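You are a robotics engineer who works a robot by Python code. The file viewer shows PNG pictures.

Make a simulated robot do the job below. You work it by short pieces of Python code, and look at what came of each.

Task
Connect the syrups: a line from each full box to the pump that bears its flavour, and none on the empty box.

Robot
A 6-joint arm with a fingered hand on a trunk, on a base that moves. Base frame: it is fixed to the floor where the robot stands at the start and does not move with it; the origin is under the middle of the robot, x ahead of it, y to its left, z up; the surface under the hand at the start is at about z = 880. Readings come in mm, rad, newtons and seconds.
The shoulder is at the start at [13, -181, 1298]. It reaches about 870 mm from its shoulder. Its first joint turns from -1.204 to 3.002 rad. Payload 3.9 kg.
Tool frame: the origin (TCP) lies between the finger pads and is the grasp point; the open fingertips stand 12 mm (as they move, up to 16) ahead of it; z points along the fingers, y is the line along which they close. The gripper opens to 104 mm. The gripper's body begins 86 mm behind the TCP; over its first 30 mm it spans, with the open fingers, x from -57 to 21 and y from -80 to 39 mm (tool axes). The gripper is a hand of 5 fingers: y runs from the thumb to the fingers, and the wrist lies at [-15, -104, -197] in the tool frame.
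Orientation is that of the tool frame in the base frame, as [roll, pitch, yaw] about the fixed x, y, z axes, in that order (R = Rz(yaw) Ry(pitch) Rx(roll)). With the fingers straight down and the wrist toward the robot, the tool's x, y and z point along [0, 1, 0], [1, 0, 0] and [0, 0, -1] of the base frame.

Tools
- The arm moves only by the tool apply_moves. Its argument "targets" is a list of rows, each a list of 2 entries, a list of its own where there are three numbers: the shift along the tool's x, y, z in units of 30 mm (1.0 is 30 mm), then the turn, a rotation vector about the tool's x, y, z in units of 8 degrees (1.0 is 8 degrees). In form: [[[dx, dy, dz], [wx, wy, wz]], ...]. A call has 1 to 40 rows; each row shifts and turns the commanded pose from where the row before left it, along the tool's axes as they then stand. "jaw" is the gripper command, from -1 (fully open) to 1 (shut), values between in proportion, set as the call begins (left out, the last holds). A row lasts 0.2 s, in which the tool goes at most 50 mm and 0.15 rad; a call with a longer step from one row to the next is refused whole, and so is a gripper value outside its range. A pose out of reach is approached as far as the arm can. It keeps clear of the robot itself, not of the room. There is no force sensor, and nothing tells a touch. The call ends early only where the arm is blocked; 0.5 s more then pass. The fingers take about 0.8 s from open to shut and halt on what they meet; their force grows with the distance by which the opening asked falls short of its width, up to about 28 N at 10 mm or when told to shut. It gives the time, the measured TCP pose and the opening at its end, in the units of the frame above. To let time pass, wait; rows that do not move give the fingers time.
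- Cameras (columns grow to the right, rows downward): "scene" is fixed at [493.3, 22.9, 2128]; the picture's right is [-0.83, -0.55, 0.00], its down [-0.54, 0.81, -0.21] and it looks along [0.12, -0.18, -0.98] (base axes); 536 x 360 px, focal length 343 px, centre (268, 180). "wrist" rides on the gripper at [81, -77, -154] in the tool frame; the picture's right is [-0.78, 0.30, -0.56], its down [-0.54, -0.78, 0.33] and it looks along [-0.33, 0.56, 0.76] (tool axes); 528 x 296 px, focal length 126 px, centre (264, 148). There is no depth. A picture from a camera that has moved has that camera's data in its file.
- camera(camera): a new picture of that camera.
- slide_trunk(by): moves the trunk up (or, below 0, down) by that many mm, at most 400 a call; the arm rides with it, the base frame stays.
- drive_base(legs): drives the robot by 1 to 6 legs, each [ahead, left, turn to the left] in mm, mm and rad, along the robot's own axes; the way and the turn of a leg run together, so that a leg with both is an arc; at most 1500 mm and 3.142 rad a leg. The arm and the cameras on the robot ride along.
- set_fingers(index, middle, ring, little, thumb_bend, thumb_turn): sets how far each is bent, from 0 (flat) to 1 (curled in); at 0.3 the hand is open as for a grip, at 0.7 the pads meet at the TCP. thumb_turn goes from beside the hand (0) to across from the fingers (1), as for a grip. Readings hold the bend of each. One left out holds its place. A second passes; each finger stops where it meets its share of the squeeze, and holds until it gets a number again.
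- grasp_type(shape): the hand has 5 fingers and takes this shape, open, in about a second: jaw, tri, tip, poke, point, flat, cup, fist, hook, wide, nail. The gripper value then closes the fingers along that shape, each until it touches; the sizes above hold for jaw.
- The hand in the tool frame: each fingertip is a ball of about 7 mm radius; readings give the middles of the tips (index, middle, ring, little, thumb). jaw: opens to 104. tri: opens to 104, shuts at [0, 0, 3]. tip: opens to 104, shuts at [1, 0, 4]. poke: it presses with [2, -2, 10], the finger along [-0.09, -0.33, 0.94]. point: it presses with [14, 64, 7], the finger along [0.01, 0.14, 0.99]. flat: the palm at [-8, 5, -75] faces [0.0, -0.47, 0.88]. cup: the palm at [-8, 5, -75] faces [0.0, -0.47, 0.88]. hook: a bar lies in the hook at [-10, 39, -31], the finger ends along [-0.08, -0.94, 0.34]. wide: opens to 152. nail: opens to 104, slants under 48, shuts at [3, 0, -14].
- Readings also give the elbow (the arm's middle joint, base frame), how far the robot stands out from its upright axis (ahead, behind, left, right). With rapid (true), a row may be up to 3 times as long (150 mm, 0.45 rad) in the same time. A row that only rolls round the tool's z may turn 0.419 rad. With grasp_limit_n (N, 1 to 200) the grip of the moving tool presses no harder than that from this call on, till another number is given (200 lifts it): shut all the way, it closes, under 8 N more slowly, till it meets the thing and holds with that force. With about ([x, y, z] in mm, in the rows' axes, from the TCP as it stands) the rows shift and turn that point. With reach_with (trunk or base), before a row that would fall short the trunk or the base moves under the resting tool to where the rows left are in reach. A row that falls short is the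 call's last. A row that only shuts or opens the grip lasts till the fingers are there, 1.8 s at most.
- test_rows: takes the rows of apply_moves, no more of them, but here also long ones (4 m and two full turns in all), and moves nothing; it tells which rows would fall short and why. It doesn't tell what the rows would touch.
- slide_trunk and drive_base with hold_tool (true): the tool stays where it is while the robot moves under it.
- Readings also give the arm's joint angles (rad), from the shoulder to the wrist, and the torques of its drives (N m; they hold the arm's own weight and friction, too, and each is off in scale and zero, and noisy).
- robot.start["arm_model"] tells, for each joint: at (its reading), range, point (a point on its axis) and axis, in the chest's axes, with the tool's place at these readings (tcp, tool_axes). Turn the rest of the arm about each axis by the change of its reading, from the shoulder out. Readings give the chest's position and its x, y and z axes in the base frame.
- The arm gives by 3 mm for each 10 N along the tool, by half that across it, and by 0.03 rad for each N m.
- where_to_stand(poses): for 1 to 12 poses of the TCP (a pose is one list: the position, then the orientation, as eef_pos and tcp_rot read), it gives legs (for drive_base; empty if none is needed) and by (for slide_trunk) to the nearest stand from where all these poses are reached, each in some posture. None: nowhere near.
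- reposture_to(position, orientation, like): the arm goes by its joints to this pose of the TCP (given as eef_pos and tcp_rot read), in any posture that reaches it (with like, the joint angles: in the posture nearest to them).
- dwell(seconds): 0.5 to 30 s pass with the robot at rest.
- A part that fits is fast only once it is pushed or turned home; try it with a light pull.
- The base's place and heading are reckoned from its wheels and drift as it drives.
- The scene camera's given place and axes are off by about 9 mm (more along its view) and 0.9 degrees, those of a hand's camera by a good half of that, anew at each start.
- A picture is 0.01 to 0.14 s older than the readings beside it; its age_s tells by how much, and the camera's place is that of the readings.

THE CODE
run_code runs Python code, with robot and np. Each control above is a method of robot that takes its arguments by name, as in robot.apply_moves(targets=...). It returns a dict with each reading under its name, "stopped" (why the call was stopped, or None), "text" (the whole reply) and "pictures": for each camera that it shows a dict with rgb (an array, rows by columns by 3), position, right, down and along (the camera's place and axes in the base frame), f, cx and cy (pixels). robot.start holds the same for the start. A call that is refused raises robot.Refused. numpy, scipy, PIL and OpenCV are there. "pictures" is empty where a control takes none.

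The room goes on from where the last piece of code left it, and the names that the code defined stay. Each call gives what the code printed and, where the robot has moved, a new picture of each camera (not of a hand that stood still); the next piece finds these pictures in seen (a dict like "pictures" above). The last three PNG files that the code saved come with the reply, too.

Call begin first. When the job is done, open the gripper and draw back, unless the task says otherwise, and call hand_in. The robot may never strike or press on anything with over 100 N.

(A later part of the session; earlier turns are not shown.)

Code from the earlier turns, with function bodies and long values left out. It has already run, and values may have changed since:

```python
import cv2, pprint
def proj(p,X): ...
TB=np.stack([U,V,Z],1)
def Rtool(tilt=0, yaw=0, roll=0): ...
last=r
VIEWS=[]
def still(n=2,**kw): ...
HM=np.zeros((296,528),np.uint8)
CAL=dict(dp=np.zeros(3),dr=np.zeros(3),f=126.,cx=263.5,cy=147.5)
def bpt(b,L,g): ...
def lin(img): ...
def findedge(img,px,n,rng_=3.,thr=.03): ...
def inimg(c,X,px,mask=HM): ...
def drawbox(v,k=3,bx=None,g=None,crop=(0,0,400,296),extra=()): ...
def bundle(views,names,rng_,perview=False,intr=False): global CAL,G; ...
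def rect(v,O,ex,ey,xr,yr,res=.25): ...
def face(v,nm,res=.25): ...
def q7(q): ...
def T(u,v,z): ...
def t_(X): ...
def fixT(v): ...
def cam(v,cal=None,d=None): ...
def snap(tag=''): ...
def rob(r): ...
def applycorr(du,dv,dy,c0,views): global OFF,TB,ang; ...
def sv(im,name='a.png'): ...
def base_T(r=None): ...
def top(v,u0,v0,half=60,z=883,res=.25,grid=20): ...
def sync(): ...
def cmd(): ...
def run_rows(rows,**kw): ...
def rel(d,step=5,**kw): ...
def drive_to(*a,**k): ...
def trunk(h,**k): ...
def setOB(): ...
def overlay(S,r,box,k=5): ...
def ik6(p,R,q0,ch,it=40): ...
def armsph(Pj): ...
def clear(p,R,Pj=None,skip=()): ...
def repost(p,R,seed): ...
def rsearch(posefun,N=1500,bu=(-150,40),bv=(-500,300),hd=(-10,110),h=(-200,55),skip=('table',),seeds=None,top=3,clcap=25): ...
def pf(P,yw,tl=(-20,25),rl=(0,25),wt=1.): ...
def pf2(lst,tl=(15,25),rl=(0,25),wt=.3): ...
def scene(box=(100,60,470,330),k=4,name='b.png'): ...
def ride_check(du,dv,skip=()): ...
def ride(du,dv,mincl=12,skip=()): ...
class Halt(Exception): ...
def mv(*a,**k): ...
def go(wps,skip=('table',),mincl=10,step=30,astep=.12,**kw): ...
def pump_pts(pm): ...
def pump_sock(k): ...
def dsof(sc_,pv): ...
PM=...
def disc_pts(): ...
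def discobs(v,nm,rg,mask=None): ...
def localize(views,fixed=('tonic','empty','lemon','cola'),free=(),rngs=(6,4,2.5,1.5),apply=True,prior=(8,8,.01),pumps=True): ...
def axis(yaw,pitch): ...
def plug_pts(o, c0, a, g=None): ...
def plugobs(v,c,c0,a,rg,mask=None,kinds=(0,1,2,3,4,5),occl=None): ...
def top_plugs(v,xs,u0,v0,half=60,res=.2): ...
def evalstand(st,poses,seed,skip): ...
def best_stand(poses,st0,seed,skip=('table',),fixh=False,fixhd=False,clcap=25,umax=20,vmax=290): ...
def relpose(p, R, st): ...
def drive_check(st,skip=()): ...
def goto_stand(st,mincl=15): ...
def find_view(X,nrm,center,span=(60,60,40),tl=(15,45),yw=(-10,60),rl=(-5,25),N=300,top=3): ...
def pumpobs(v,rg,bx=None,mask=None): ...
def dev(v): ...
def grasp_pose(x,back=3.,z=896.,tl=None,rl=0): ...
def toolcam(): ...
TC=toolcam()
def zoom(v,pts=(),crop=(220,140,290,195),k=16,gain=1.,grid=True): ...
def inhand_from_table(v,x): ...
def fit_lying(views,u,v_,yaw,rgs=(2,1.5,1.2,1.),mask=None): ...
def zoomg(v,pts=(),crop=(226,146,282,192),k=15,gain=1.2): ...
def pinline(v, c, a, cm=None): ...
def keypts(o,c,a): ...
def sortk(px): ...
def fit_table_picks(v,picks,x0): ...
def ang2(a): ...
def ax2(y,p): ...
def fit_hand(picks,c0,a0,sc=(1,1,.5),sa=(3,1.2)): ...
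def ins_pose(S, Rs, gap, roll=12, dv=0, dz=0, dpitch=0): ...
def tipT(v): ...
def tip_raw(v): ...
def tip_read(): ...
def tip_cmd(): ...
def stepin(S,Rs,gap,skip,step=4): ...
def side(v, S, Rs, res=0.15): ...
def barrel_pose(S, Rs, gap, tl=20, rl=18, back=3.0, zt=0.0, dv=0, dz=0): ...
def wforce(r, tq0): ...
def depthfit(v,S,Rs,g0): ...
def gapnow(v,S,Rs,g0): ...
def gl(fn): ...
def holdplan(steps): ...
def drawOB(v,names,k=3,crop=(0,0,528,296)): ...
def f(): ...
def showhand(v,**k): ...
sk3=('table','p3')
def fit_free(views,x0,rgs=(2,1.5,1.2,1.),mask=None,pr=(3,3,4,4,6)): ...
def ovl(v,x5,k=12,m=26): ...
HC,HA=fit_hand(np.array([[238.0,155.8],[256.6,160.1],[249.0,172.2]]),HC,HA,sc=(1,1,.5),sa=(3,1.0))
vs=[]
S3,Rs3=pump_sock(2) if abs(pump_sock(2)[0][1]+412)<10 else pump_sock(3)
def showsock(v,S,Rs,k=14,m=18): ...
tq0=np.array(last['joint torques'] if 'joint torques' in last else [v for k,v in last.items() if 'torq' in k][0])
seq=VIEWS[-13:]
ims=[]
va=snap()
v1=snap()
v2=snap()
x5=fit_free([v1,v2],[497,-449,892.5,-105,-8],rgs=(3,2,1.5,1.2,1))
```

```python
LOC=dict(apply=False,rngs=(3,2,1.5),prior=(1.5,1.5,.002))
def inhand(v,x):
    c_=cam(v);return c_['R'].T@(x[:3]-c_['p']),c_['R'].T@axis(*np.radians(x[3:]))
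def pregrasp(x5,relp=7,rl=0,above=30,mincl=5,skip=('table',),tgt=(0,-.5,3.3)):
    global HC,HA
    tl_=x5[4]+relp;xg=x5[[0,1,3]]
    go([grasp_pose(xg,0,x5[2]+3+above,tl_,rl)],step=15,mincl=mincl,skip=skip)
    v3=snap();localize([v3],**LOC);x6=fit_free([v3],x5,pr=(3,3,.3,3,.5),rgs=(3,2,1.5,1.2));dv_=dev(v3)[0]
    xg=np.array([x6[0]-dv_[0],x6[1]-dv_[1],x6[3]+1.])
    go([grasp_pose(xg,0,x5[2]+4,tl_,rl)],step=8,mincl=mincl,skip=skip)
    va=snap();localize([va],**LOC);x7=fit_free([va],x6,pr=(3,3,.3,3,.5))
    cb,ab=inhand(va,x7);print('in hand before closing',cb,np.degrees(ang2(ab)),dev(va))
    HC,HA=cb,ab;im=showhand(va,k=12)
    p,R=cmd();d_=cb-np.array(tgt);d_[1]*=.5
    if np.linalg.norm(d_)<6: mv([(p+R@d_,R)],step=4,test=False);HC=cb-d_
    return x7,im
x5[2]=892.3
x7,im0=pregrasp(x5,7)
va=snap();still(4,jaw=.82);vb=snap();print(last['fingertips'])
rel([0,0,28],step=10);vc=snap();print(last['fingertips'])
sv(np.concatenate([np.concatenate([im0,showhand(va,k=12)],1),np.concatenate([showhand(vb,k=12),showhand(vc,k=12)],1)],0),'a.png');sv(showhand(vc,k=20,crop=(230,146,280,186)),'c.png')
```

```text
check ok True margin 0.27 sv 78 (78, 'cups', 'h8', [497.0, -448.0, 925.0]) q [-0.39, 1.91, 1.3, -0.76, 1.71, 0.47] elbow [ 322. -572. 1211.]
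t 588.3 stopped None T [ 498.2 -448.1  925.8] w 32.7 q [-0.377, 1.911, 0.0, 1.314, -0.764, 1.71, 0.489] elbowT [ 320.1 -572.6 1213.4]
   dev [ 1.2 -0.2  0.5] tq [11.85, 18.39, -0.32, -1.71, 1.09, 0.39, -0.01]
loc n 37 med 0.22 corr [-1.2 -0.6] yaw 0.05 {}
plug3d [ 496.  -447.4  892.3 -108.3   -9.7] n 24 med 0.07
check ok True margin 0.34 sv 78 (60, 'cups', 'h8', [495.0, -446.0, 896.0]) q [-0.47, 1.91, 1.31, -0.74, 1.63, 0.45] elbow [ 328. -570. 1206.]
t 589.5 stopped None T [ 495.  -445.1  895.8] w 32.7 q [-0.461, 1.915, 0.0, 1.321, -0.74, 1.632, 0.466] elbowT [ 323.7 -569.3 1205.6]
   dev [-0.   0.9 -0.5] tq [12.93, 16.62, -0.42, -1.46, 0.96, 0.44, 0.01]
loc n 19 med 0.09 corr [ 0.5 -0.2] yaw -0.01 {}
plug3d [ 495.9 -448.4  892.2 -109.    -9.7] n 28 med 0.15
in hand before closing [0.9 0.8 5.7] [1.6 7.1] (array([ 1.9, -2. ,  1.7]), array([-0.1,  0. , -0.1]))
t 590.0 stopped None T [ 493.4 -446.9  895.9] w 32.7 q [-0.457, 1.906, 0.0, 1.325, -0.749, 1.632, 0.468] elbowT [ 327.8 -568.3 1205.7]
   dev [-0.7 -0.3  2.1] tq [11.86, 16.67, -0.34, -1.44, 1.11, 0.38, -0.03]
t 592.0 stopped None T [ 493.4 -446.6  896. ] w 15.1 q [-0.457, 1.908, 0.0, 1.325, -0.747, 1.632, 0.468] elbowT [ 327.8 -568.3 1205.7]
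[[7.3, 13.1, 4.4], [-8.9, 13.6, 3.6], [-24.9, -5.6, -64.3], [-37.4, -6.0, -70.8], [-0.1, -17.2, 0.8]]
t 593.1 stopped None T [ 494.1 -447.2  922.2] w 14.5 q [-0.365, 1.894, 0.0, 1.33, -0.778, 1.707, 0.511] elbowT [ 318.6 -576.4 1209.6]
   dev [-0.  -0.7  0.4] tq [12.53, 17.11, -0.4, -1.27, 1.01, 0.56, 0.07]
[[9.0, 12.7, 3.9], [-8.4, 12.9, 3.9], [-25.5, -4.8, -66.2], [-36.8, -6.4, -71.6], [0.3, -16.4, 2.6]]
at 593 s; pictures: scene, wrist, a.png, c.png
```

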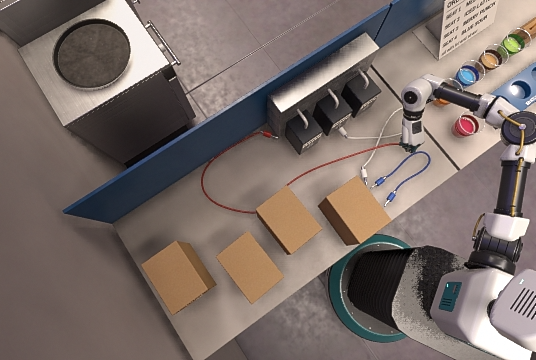

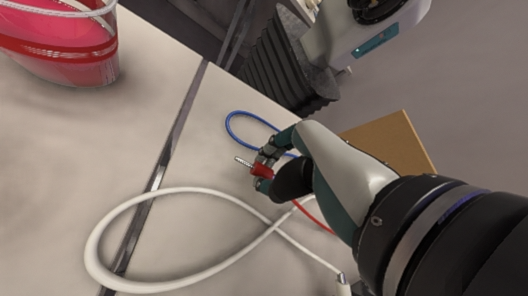

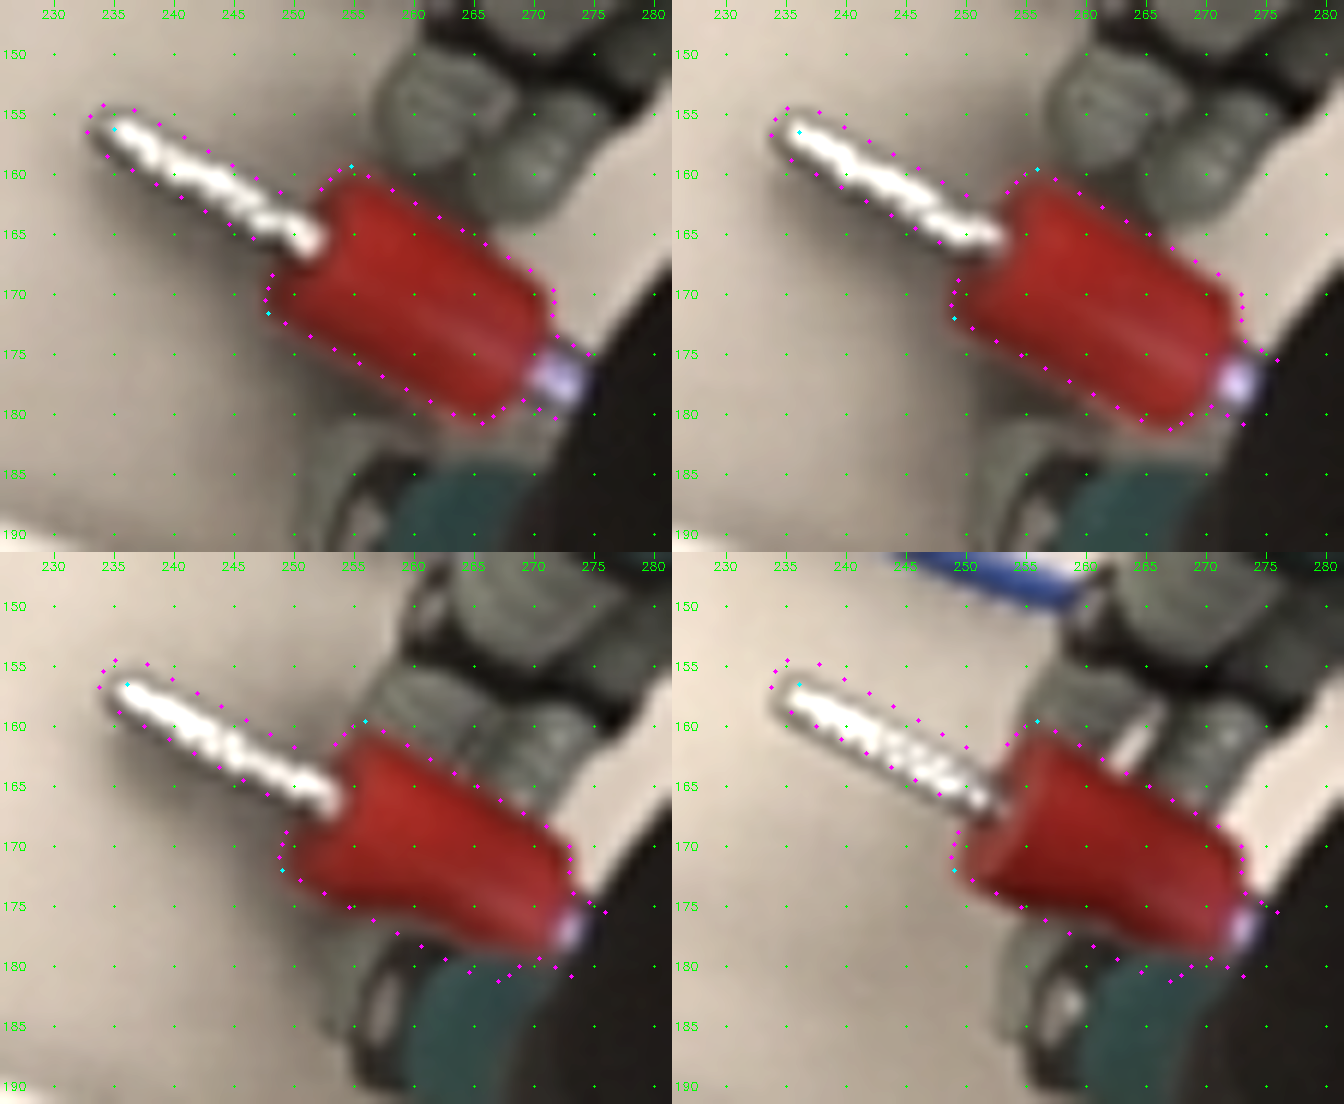

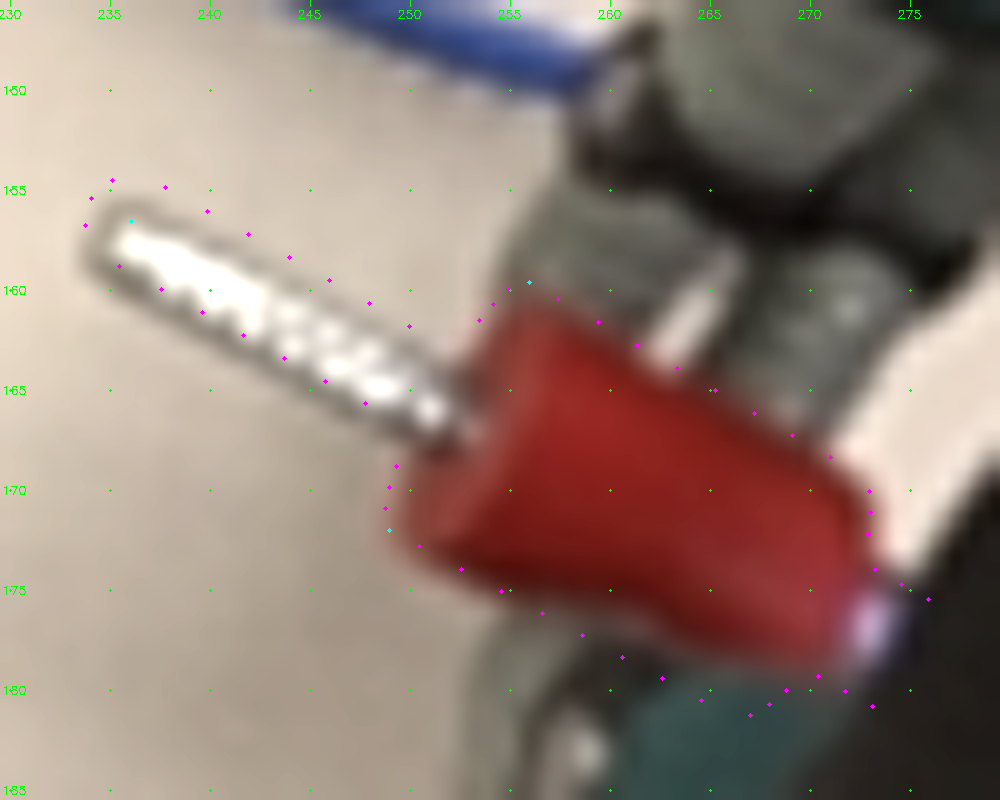

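```python
HC,HA=fit_hand(np.array([[235.9,157.9],[256.0,160.4],[249.2,172.8]]),np.array([0,-1.2,4.0]),ax2(np.radians(0),np.radians(7.1)),sc=(2,1,.7),sa=(3,1.0))
RL=10;DV,DZ=0.6,0.6
go([(T(520,-435,922),Rtool(2,-75,0)),(T(545,-418,922),Rtool(5,-50,0)),(T(580,-412,925),Rtool(7,-22,4)),ins_pose(S3,Rs3,12,RL,DV,DZ),ins_pose(S3,Rs3,28,RL,DV,DZ)],step=14,astep=.12,skip=sk3,mincl=0)
va=snap();print(last['fingertips']);sv(showhand(va,k=20,crop=(230,146,280,186)),'a.png')
```

```text
in hand [-0.8 -0.4  3.8  0.1  7.1] from [ 0.  -1.2  4.   0.   7.1] res [ 0.1 -0.2 -0.5  0.1 -0.   0.6] tip [43.5 -0.3  9.3]
check ok True margin 0.16 sv 85 (36, 'pipe3', 'h8', [560.0, -415.0, 923.0]) q [-0.49, 2.32, 1.44, -1.28, 1.2, -0.88] elbow [ 353. -476. 1297.]
t 597.5 stopped None T [ 616.4 -413.8  928.1] w 15.2 q [-0.49, 2.33, 0.0, 1.449, -1.283, 1.201, -0.869] elbowT [ 352.2 -469.4 1301.5]
   dev [ 1.6 -1.6 -0.4] tq [17.79, 12.47, -0.39, -2.81, -0.12, 0.24, -0.02]
[[10.1, 13.0, 4.4], [-9.3, 13.0, 4.1], [-25.5, -4.8, -66.2], [-36.8, -6.4, -71.6], [0.4, -17.5, 1.9]]
at 598 s; pictures: scene, wrist, a.png
```

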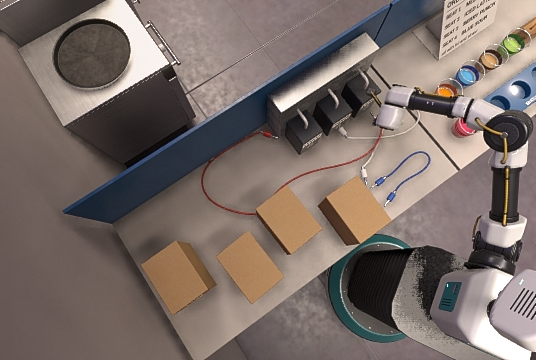

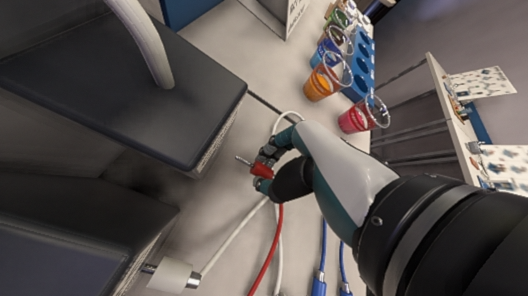

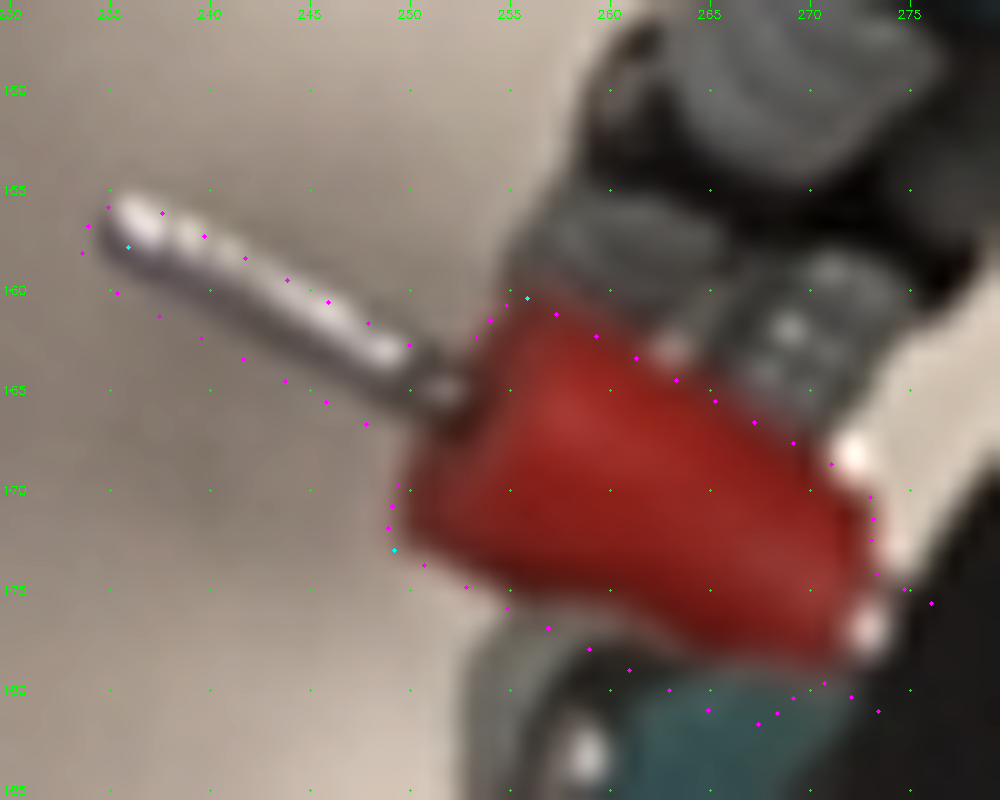

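```python
HC,HA=fit_hand(np.array([[236.4,157.0],[256.2,160.1],[249.3,172.5]]),HC,HA,sc=(1,1,.5),sa=(3,.8))
localize([va],**LOC);print('vision',tipT(va)[0]-tip_cmd(),'camread',tip_raw(va)-tip_cmd(),'read',tip_read()-tip_cmd())
DV,DZ=0.9,0.7
def probe(S,Rs,skip,gaps=(0,-2.5,-5,-8),fmax=3.):
    global tq0
    v=[stepin(S,Rs,6,skip,step=8)];tq0=np.array(last['joint torques'])
    for g in gaps:
        r=mv([ins_pose(S,Rs,g,RL,DV,DZ)],step=3,test=False);F=wforce(last,tq0);v.append(snap());print('   gap',g,'F',F,'read',tip_read()-tip_cmd(),'camread',tip_raw(v[-1])-tip_cmd())
        if -F@Rs[:,0]>fmax: print('CONTACT');return False,v
    return True,v
ok_,vs=probe(S3,Rs3,sk3)
ims=[showhand(v,k=10) for v in vs]+[None]*6
sv(np.concatenate([np.concatenate([i if i is not None else 0*ims[0] for i in ims[j:j+3]],1) for j in (0,3)],0),'a.png')
```

```text
in hand [-0.8 -0.1  3.7  1.6  7. ] from [-0.8 -0.4  3.8  0.1  7.1] res [ 0.   0.1  0.   0.  -0.2 -0.1] tip [43.5  1.2  9.2]
Traceback (most recent call last):
  File "code173", line 2, in <module>
    localize([va],**LOC);print('vision',tipT(va)[0]-tip_cmd(),'camread',tip_raw(va)-tip_cmd(),'read',tip_read()-tip_cmd())
    ~~~~~~~~^^^^^^^^^^^^
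  File "code71", line 37, in localize
    x=least_squares(f,x,method='lm').x
      ~~~~~~~~~~~~~^^^^^^^^^^^^^^^^^
  File "code71", line 36, in f
    def f(x): return np.r_[rob(raw(x)/max(.4,rg/4)),x[:3]/[prior[0],prior[1],prior[2]*100],(x[3:3+6*n].reshape(-1,6)/[.7,.7,.7,.16,.16,.16]).ravel(),x[3+6*n:]/50]
                               ~~~^^^
  File "code71", line 35, in raw
    return np.concatenate(res)
           ~~~~~~~~~~~~~~^^^^^
ValueError: need at least one array to concatenate
at 598 s; pictures: none, as the robot has not moved
```

```python
print('camread',tip_raw(va)-tip_cmd(),'read',tip_read()-tip_cmd())
DV,DZ=0.8,0.6
def probe(S,Rs,skip,gaps=(0,-2.5,-5,-8),fmax=3.):
    global tq0
    v=[stepin(S,Rs,6,skip,step=8)];tq0=np.array(last['joint torques'])
    for g in gaps:
        r=mv([ins_pose(S,Rs,g,RL,DV,DZ)],step=3,test=False);F=wforce(last,tq0);v.append(snap());print('   gap',g,'F',F,'read',tip_read()-tip_cmd(),'camread',tip_raw(v[-1])-tip_cmd())
        if -F@Rs[:,0]>fmax: print('CONTACT');return False,v
    return True,v
def showseq(vs,name='a.png',k=10):
    ims=[showhand(v,k=k) for v in vs];n=len(ims);ims+=[0*ims[0]]*3
    sv(np.concatenate([np.concatenate(ims[j:j+3],1) for j in range(0,n,3)],0),name)
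ok_,vs=probe(S3,Rs3,sk3);showseq(vs)
```

```text
camread [ 3.2 -1.3  0.5] read [ 1.6 -1.4 -0.3]
check ok True margin 0.22 sv 120 (39, 'pipe3', 'h8', [637.0, -412.0, 928.0]) q [-0.55, 2.34, 1.35, -1.23, 1.16, -0.96] elbow [ 361. -462. 1293.]
t 598.5 stopped None T [ 638.7 -410.8  928.6] w 14.6 q [-0.548, 2.356, 0.0, 1.354, -1.223, 1.168, -0.956] elbowT [ 362.8 -460.3 1295.6]
   dev [1.9 0.9 0.1] tq [17.96, 13.0, -0.47, -3.33, -0.04, 0.06, -0.03]
   gap 6 camread [ 2.  -0.2 -0.9] read [1.9 0.9 0.1] [[10.1, 13.0, 4.4], [-8.8, 14.3, 3.5], [-0.9, -16.1, 1.8]]
t 600.0 stopped None T [ 640.2 -411.3  928.7] w 14.8 q [-0.56, 2.363, 0.0, 1.335, -1.208, 1.166, -0.97] elbowT [ 360.4 -457.2 1294.8]
   dev [-2.7  0.5  0.2] tq [18.66, 13.64, -0.39, -4.31, -0.17, -0.55, 0.04]
   gap 0 F [-2.9 -0.6 -0.4] read [-2.7  0.5  0.2] camread [-1.2 -0.7 -0.3]
t 600.7 stopped None T [ 642.7 -412.   926.8] w 14.8 q [-0.574, 2.368, 0.0, 1.321, -1.197, 1.164, -0.981] elbowT [ 363. -453. 1292.]
   dev [-2.7 -0.2 -1.7] tq [20.16, 14.62, -0.55, -5.61, -0.52, -1.26, 0.29]
   gap -2.5 F [-6.9 -0.5 -1.5] read [-2.7 -0.2 -1.9] camread [-1.8 -0.4 -2.4]
CONTACT
at 601 s; pictures: scene, wrist, a.png
```

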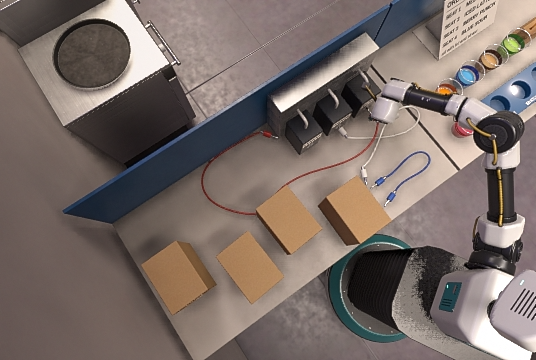

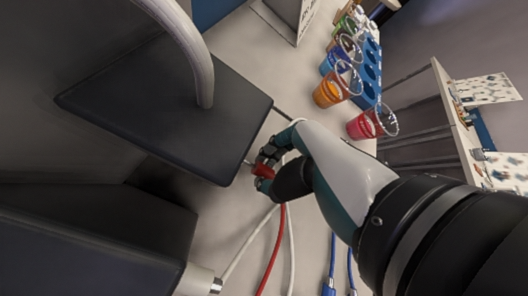

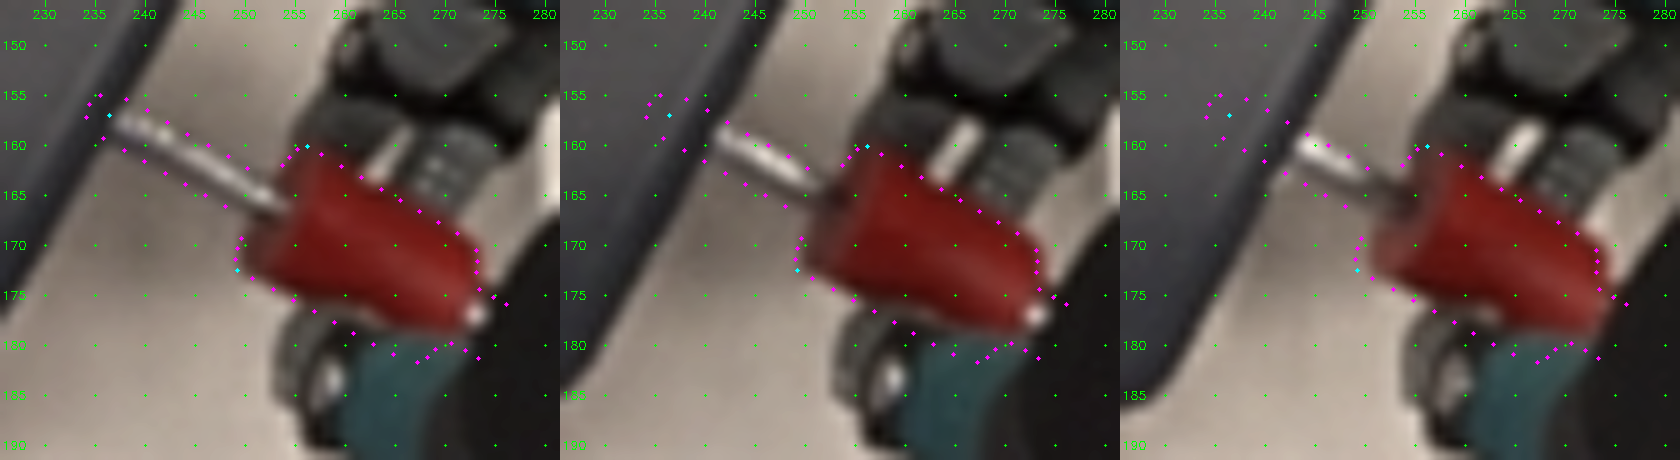

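```python
mv([ins_pose(S3,Rs3,45,RL,DV,DZ)],step=15,test=False);va=snap();print(last['fingertips'])
sv(showhand(va,k=20,crop=(230,146,280,186)),'a.png')
localize([va],**LOC);print('vision',tipT(va)[0]-tip_cmd(),'camread',tip_raw(va)-tip_cmd(),'read',tip_read()-tip_cmd())
sv(showsock(va,S3,Rs3,k=20),'c.png');print(PM,S3,Rs3,CAL)
```

```text
t 602.0 stopped None T [ 599.5 -411.7  928.6] w 14.8 q [-0.426, 2.292, 0.0, 1.536, -1.347, 1.22, -0.833] elbowT [ 337.4 -490.6 1299.5]
   dev [ 1.6 -0.1  0.1] tq [15.81, 13.87, -0.55, -2.9, 0.03, 0.26, -0.1]
[[8.6, 14.4, 3.7], [-8.8, 13.0, 4.5], [-25.5, -4.8, -66.2], [-36.8, -6.4, -71.6], [1.3, -16.2, 2.3]]
loc n 55 med 0.09 corr [ 0.5 -0.6] yaw 0.03 {}
vision [ 2.2 -1.5  0.5] camread [ 1.6 -0.8  0.5] read [ 1.6 -0.1  0.1]
{'u': np.float64(687.7336610433064), 'v': np.float64(-282.11125113634733), 'yaw': np.float64(-0.45124729131697494), 'pitch': np.float64(129.9455647483889), 'lw': np.float64(80.10180501516079), 'l0': np.float64(79.490601391254), 'l1': np.float64(116.83950814288157), 'rr': np.float64(15.122614490245802), 'rz': np.float64(44.133924104456895)} [ 687.1 -412.1  924.1] [[ 1.  0.  0.]
 [-0.  1.  0.]
 [ 0.  0.  1.]] {'dp': array([-3.2,  1.5,  2.2]), 'dr': array([-0.,  0.,  0.]), 'f': np.float64(126.40789830555308), 'cx': np.float64(263.4903920331354), 'cy': np.float64(147.09244021968667)}
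at 602 s; pictures: scene, wrist, a.png, c.png
```

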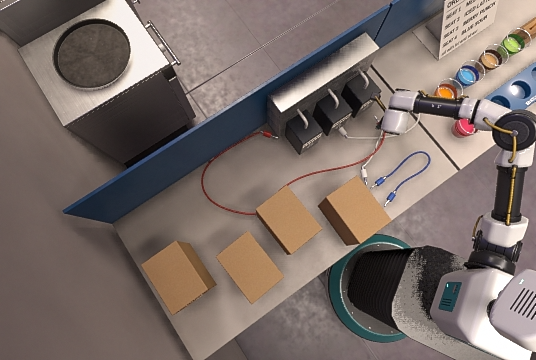

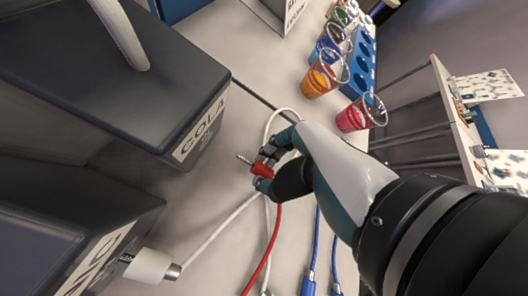

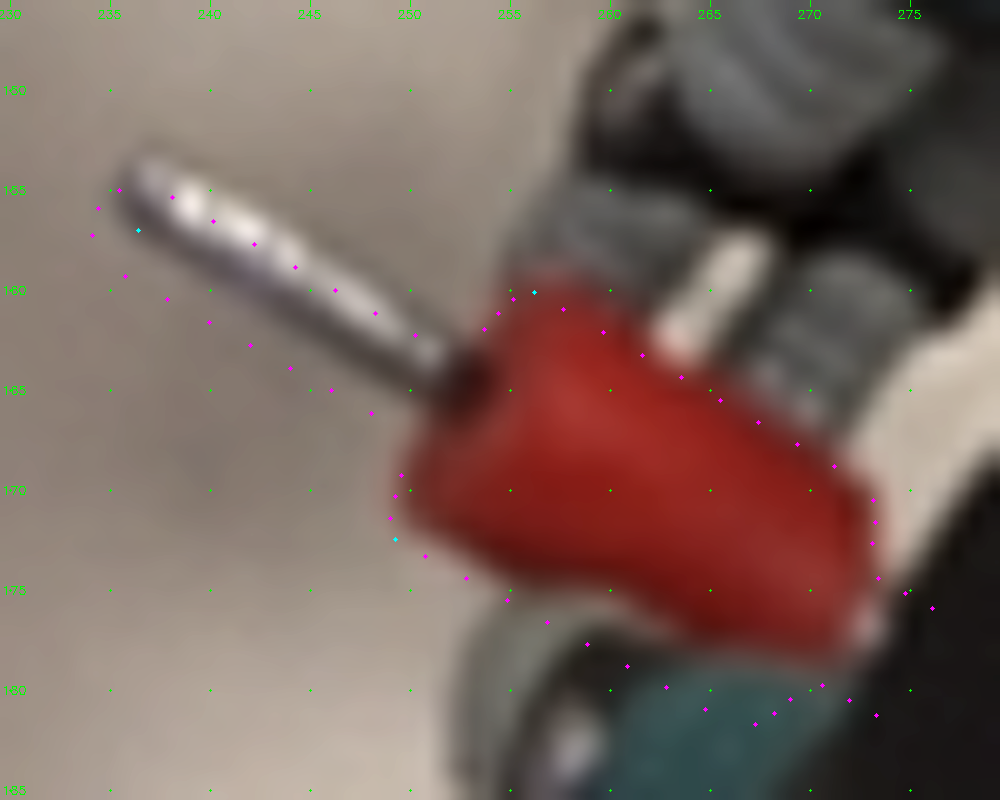

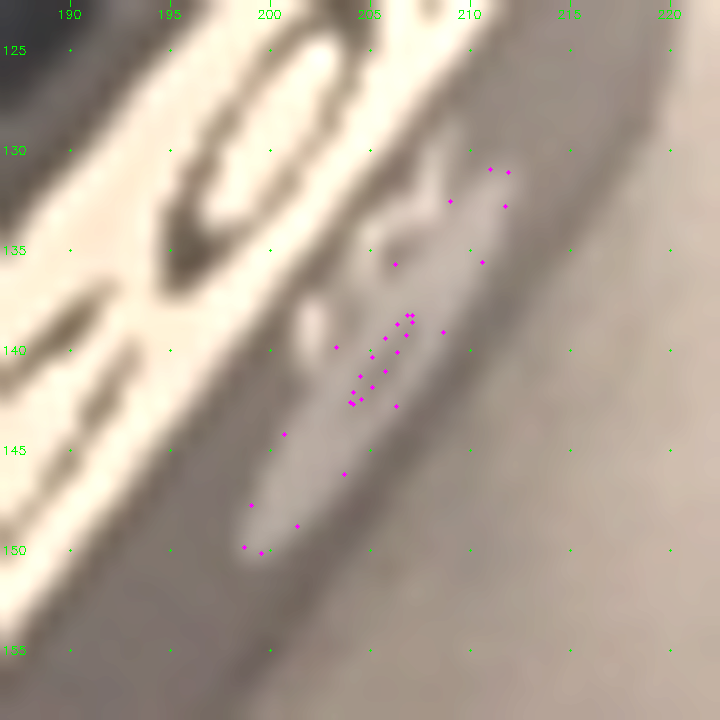

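```python
HC,HA=fit_hand(np.array([[237.3,155.1],[256.5,159.3],[249.3,171.7]]),HC,HA,sc=(1,1,.5),sa=(3,1.2))
def rayoff(S,Rs,s_):
    p,R=ins_pose(S,Rs,0,RL);d_=Rs.T@TB.T@R@(HC+HA*44.65-TC['position']);d_=d_[1:]/np.linalg.norm(d_[1:]);return d_*s_
print(rayoff(S3,Rs3,2.7))
DV,DZ=np.array([0.9,0.3])+rayoff(S3,Rs3,2.7)
def probe(S,Rs,skip,gaps=(0.5,-1.5,-3.5,-6,-9),fmax=1.8,g0=6):
    global tq0
    v=[stepin(S,Rs,g0,skip,step=12)];tq0=np.array(last['joint torques'])
    for g in gaps:
        r=mv([ins_pose(S,Rs,g,RL,DV,DZ)],step=3,test=False);F=wforce(last,tq0);v.append(snap());print('   gap',g,'F',F,'read',tip_read()-tip_cmd(),'camread',tip_raw(v[-1])-tip_cmd())
        if -F@Rs[:,0]>fmax: print('CONTACT');return False,v
    return True,v
ok_,vs=probe(S3,Rs3,sk3);showseq(vs)
```

```text
in hand [-0.6  0.4  3.7  5.1  6.7] from [-0.8 -0.1  3.7  1.6  7. ] res [-0.2  0.5  0.9  0.5 -0.6 -1.3] tip [43.6  4.4  8.9]
[-0.8 -2.6]
check ok True margin 0.24 sv 118 (39, 'p3', 'h3', [637.0, -412.0, 926.0]) q [-0.53, 2.33, 1.38, -1.27, 1.14, -0.99] elbow [ 360. -469. 1292.]
t 603.2 stopped None T [ 638.8 -411.8  924.1] w 14.8 q [-0.534, 2.346, 0.0, 1.379, -1.258, 1.145, -0.984] elbowT [ 358.  -460.9 1295.6]
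   dev [ 2.2  0.1 -1.4] tq [17.29, 12.25, -0.45, -3.3, -0.15, 0.07, 0.03]
   gap 6 camread [ 0.6 -1.3 -1.6] read [ 2.2  0.  -1.6] [[8.6, 14.4, 3.7], [-8.8, 13.0, 4.5], [1.3, -16.2, 2.3]]
t 604.1 stopped None T [ 641.6 -412.7  926.3] w 15.3 q [-0.55, 2.351, 0.0, 1.356, -1.243, 1.141, -1.0] elbowT [ 359.8 -464.  1294.5]
   dev [-0.5 -0.7  0.8] tq [18.3, 14.01, -0.41, -4.24, -0.17, -0.39, 0.04]
   gap 0.5 F [-1.8 -1.1 -2.2] read [-0.5 -0.9  0.6] camread [ 1.7 -2.2  0.6]
t 604.7 stopped None T [ 642.  -413.   924.8] w 15.2 q [-0.559, 2.354, 0.0, 1.347, -1.234, 1.14, -1.007] elbowT [ 358.9 -461.5 1292.9]
   dev [-2.1 -1.  -0.7] tq [19.56, 14.63, -0.54, -5.18, -0.38, -1.04, 0.2]
   gap -1.5 F [-5.1 -1.5 -2.7] read [-2.1 -1.2 -1.1] camread [-1.2 -2.4 -1.3]
CONTACT
at 605 s; pictures: scene, wrist, a.png
```

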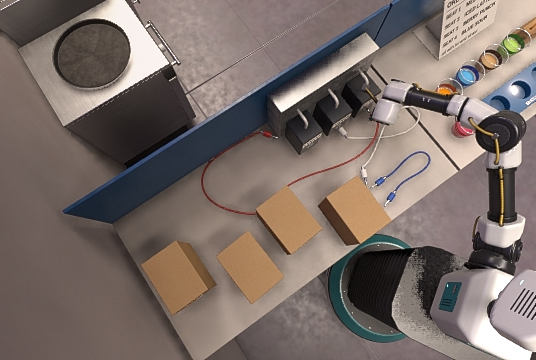

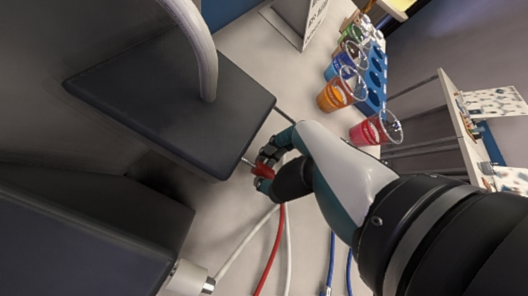

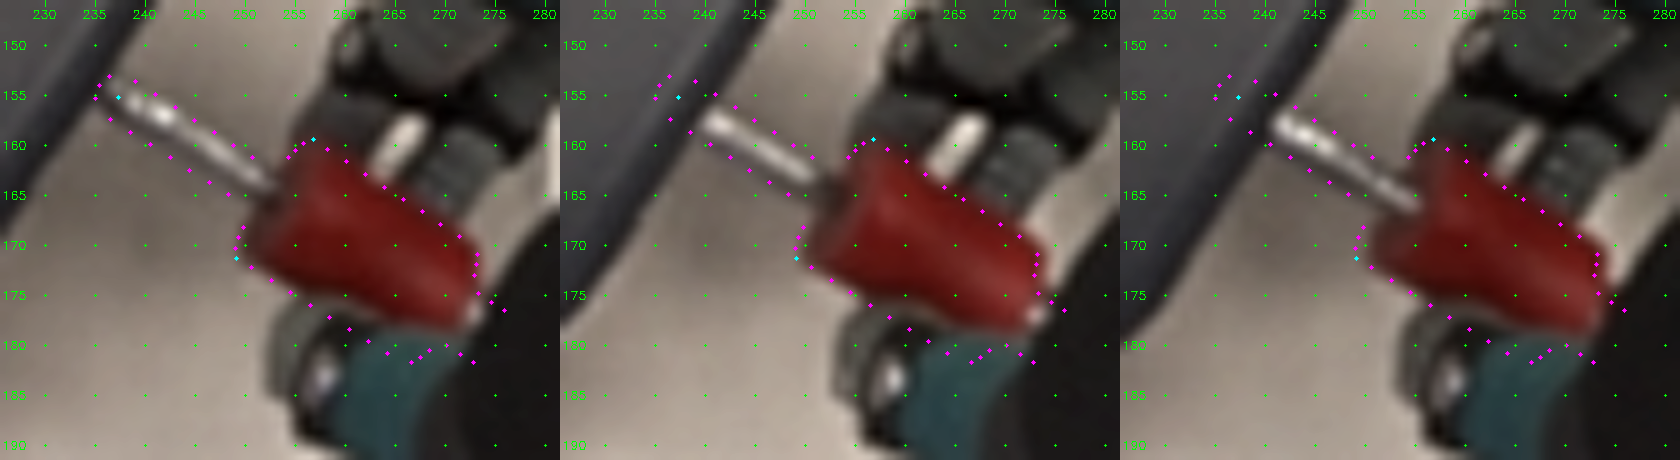

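```python
VS3=vs
mv([ins_pose(S3,Rs3,14,RL,DV,DZ)],step=10,test=False);va=snap();print(last['fingertips'])
sv(showhand(va,k=20,crop=(230,146,280,186)),'a.png')
print([n for n in gl(pumpobs)])
```

```text
t 605.6 stopped None T [ 629.4 -411.8  925.7] w 14.9 q [-0.508, 2.33, 0.0, 1.417, -1.288, 1.152, -0.955] elbowT [ 356.5 -467.5 1297.1]
   dev [0.8 0.  0.2] tq [16.6, 13.77, -0.45, -3.21, 0.05, 0.16, -0.1]
[[8.2, 13.1, 4.1], [-9.5, 12.4, 4.1], [-25.5, -4.8, -66.2], [-36.8, -6.4, -71.6], [-0.2, -16.8, 2.2]]
['len', 'PM', 'cam', 'pump_pts', 'proj', 'findedge', 'lin', 'hidden', 'G', 'np', 'BX', 'HM', 'inimg']
at 607 s; pictures: scene, wrist, a.png
```

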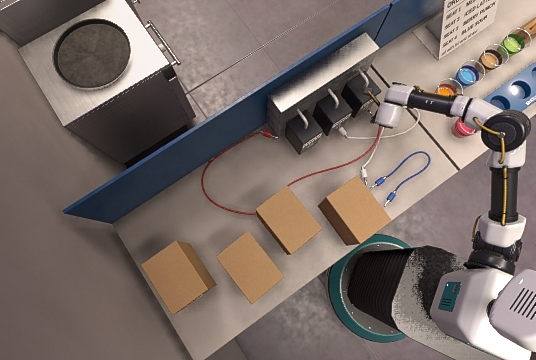

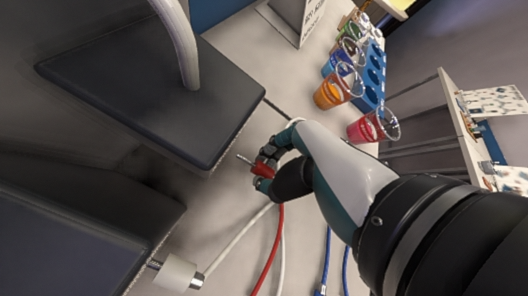

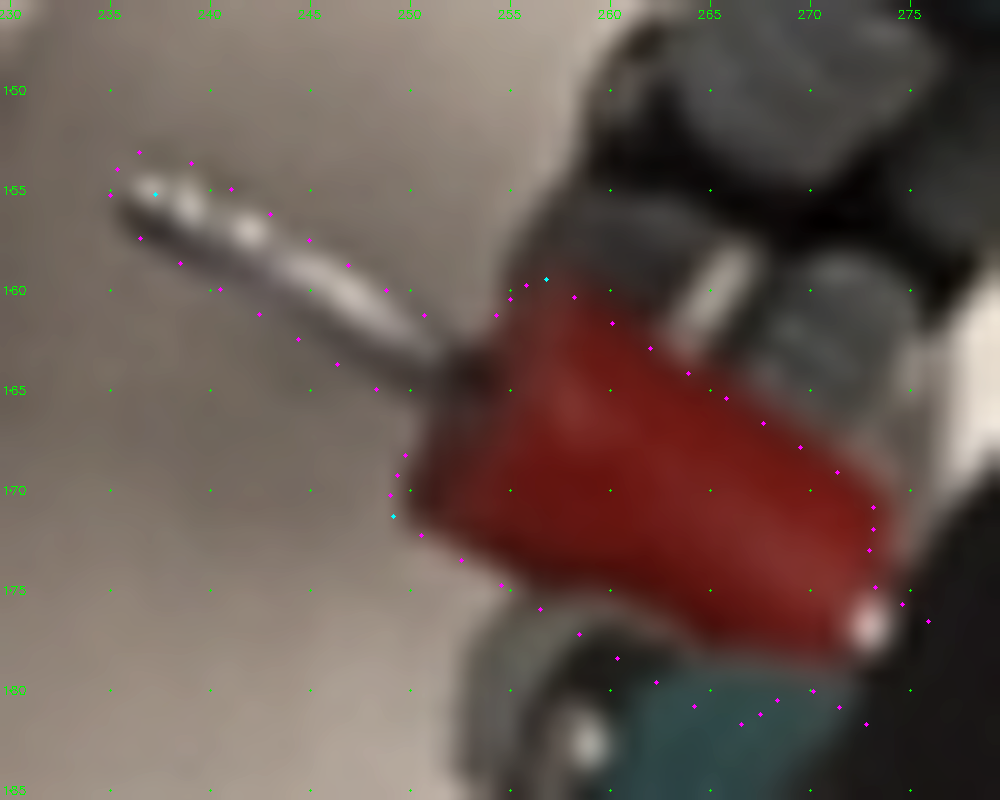

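```python
PB=np.array([44.,97.,130.,4.])  # half width, depth, height, corner radius
def body_sil(o,pb,ks=(1,2,3)):
    hw,D,Ht,rb=pb;X=[];Y=[];OK=[]
    for k in ks:
        S,Rs=pump_sock(k);O=S-[0,0,PM['rz']];ol=Rs.T@(o-O)
        a=np.array([rb,-hw+rb,0]);b=np.array([D-rb,hw-rb,Ht-rb])
        E=[]  # (p0,p1,n1,n2)
        ex,ey,ez=np.eye(3)
        E.append(([a[0],a[1],b[2]],[a[0],b[1],b[2]],-ex,ez))
        for sg,yy in ((-1,a[1]),(1,b[1])):
            E.append(([a[0],yy,b[2]],[b[0],yy,b[2]],sg*ey,ez));E.append(([a[0],yy,8],[a[0],yy,b[2]],-ex,sg*ey))
        def add(P,t,ok): X.append(O+Rs@P);Y.append(O+Rs@(P+.3*t));OK.append(ok)
        for p0,p1,n1,n2 in E:
            p0,p1=np.array(p0,float),np.array(p1,float);t=(p1-p0)/np.linalg.norm(p1-p0);w=ol-p0;w=w-(w@t)*t;d=np.linalg.norm(w);w/=d;bb=np.cross(t,w);cs=rb/d
            n=max((cs*w+s*np.sqrt(1-cs*cs)*bb for s in (-1,1)),key=lambda n:min(n@n1,n@n2));ok=min(n@n1,n@n2)>-.01
            for f_ in np.linspace(.03,.97,10): add(p0+(p1-p0)*f_+rb*n,t,ok)
        for sg,yy in ((-1,a[1]),(1,b[1])):   # corner balls
            C=np.array([a[0],yy,b[2]]);w=ol-C;d=np.linalg.norm(w);w/=d;e1=np.array([-1.,sg,1]);e1-=(e1@w)*w;e1/=np.linalg.norm(e1);e2=np.cross(w,e1);cs=rb/d
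            for th in np.radians([-50,-30,-10,10,30,50]):
                m=np.cos(th)*e1+np.sin(th)*e2;n=cs*w+np.sqrt(1-cs*cs)*m;add(C+rb*n,np.cross(w,m),min(-n[0],sg*n[1],n[2])>-.1)
    return np.array(X),np.array(Y),np.array(OK)
def bodyobs(v,rg,pb):
    c_=cam(v);X,Y,ok=body_sil(c_['position'],pb);px=proj(c_,X);ok=ok&inimg(c_,X,px,HM)
    d_=proj(c_,Y)-px;d_/=np.linalg.norm(d_,axis=1)[:,None];n=np.stack([-d_[:,1],d_[:,0]],1);idx=np.where(ok)[0]
    if len(idx)==0: return idx,np.zeros((0,2)),np.zeros((0,2))
    e,ok2,_=findedge(lin(v['rgb']),px[idx],n[idx],rg,.05);return idx[ok2],e[ok2],n[idx][ok2]
def drawbody(v,pb,k=3,crop=(0,0,330,296)):
    c_=cam(v);X,Y,ok=body_sil(c_['position'],pb);i,e,n=bodyobs(v,1.5,pb)
    return zoom(v,[(proj(c_,X[ok]),(255,0,255)),(e,(0,255,0))] if len(e) else [(proj(c_,X[ok]),(255,0,255))],crop=crop,k=k,gain=1.5)
ii=[i for i,v in enumerate(VIEWS) if v['stand']==VIEWS[-1]['stand'] and v['pT'][0]>530 and abs(v['pT'][1]+413)<5 and v['RT'][0,0]>.95]
print(ii,[int(VIEWS[i]['pT'][0]) for i in ii])
sv(np.concatenate([drawbody(VIEWS[ii[2]],PB,k=2),drawbody(VS3[0],PB,k=2)],1),'a.png')
```

```text
[174, 175, 176, 177, 178, 179, 180, 181, 182, 191, 192, 193, 194, 195, 196, 197, 198, 199] [578, 538, 559, 579, 620, 638, 645, 648, 616, 617, 638, 641, 643, 599, 637, 643, 642, 630]
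at 607 s; pictures: a.png
```

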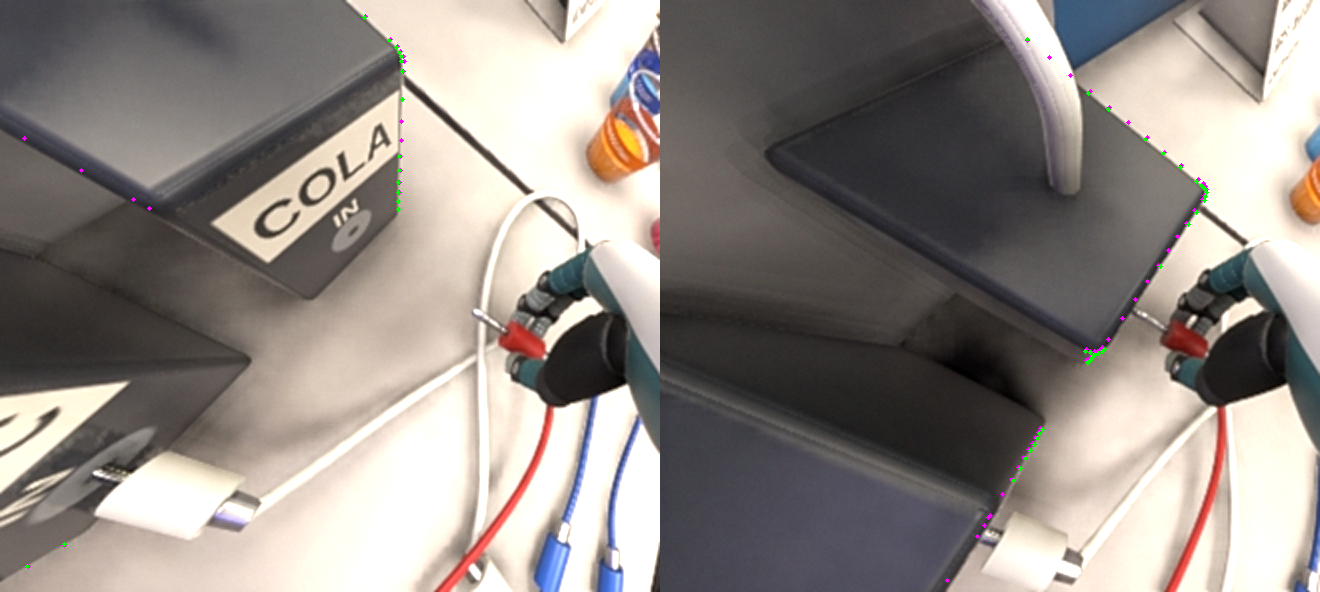

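```python
def bundleP(views,pb,freepb=False,rgs=(2.5,2,1.5,1.2),common=(3,3,3,.3,.3,.3),ind=(.7,.7,.7,.13,.13,.13),x0c=None):
    n=len(views);x=np.zeros(6+6*n+3);XP,_=pump_pts(PM);sc_=np.array([1,1,1,.01,.01,.01]);xc=np.zeros(6) if x0c is None else np.array(x0c);x[:6]=xc
    ds=lambda x:[(x[:6]+x[6+6*i:12+6*i])*sc_ for i in range(n)]
    pbs=lambda x:pb+np.array([x[-3],0,x[-2],x[-1]])
    for rg in rgs:
        for v,d_ in zip(views,ds(x)): v['d']=d_
        ob=[(pumpobs(v,rg),bodyobs(v,rg,pbs(x))) for v in views]
        def one(v,o,d_,pb_):
            (i,e,nn),(j,e2,n2)=o;c_=cam(v,None,d_);res=[np.zeros(0)]
            if len(i): res.append(((proj(c_,XP[i])-e)*nn).sum(1))
            if len(j): X,_,_=body_sil(c_['position'],pb_);res.append(((proj(c_,X[j])-e2)*n2).sum(1))
            return np.concatenate(res)
        for it in range(3):   # Gauss-Newton with per-view Jacobians
            H=np.diag(1/np.r_[common,np.tile(ind,n),[3 if freepb else 1e-3]*3]**2);g_=H@(x-np.r_[xc,np.zeros(len(x)-6)]);allr=[]
            for i,(v,o,d_) in enumerate(zip(views,ob,ds(x))):
                r0=one(v,o,d_,pbs(x));allr.append(r0)
                if not len(r0): continue
                J=np.zeros((len(r0),len(x)))
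                for k in range(6): e=np.zeros(6);e[k]=.02;J[:,k]=J[:,6+6*i+k]=(one(v,o,d_+e*sc_,pbs(x))-r0)/.02
                if freepb:
                    for k in (-3,-2,-1): e=np.zeros(len(x));e[k]=.02;J[:,k]=(one(v,o,d_,pbs(x+e))-r0)/.02
                w=1/(.35**2+r0**2);H+=J.T@(J*w[:,None]);g_+=J.T@(w*r0)
            x=x-np.linalg.solve(H,g_)
    for v,d_ in zip(views,ds(x)): v['d']=d_
    rr=np.concatenate(allr);print('n',len(rr),'med %.2f'%np.median(np.abs(rr)),'common',x[:6].round(2).tolist(),'pb',pbs(x))
    return pbs(x),x[:6],np.linalg.inv(H)
vsall=[VIEWS[i] for i in ii]
PB,XC3,Cv=bundleP(vsall,PB,freepb=True)
for i in ii: print(i,VIEWS[i]['d'][:3],np.degrees(VIEWS[i]['d'][3:]).round(2).tolist())
print(np.sqrt(np.diag(Cv))[:6].round(2).tolist())
for i,(hc,ha) in [(j,(np.array([-.8,-.1,3.7]),ax2(*np.radians([1.6,7])))) for j in (192,193,194)]+[(j,(HC,HA)) for j in (196,197,198)]:
    c_=cam(VIEWS[i]);print(i,'tip rel socket',Rs3.T@(c_['p']+c_['R']@(hc+ha*44.65)-S3))
sv(np.concatenate([drawbody(VIEWS[193],PB,k=4,crop=(130,40,310,230)),drawbody(VS3[1],PB,k=4,crop=(130,40,310,230))],1),'a.png')
```

```text
n 1056 med 0.11 common [0.26, -0.27, 0.48, -0.07, -0.09, 0.07] pb [ 44.8  97.  129.8   5.3]
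174 [-1.1 -1.1  0.5] [-0.07, -0.08, 0.06]
175 [0.4 0.3 0.3] [-0.06, -0.08, -0.01]
176 [-0.7 -0.4  0.8] [-0.05, -0.04, -0.01]
177 [-0.1 -0.2 -0. ] [-0.05, 0.0, 0.05]
178 [-0.3 -1.1 -0.2] [-0.01, 0.02, 0.13]
179 [ 0.3 -0.2  0.7] [0.0, -0.06, 0.01]
180 [0.4 0.9 1.1] [-0.03, -0.05, 0.01]
181 [ 0.1 -1.3  1.7] [-0.0, -0.08, 0.0]
182 [ 1.2 -0.2 -0.1] [-0.04, 0.01, 0.11]
191 [-0.4  0.4 -0.4] [-0.04, -0.05, 0.04]
192 [ 0.9 -1.   0.4] [-0.05, -0.07, 0.09]
193 [ 1.2 -0.5  0.2] [-0.02, -0.02, 0.11]
194 [ 0.5 -0.7  1. ] [-0.04, -0.07, -0.01]
195 [ 0.5 -0.7  0.6] [-0.01, -0.13, 0.04]
196 [1.4 0.2 1.4] [-0.07, -0.07, 0.05]
197 [-0.9  0.3 -0.2] [-0.06, -0.08, 0.04]
198 [0.8 0.6 0.7] [-0.07, -0.09, 0.05]
199 [ 0.5 -0.1  0.3] [-0.04, -0.03, -0.0]
[0.17, 0.17, 0.22, 0.07, 0.05, 0.04]
192 tip rel socket [-3.1 -0.2  0.2]
193 tip rel socket [ 0.  -0.2  0.5]
194 tip rel socket [ 1.2 -0.2 -0.7]
196 tip rel socket [-4.  -0.9 -2.5]
197 tip rel socket [ 0.3 -1.8 -1.9]
198 tip rel socket [ 1.1 -1.6 -2.8]
at 607 s; pictures: a.png
```

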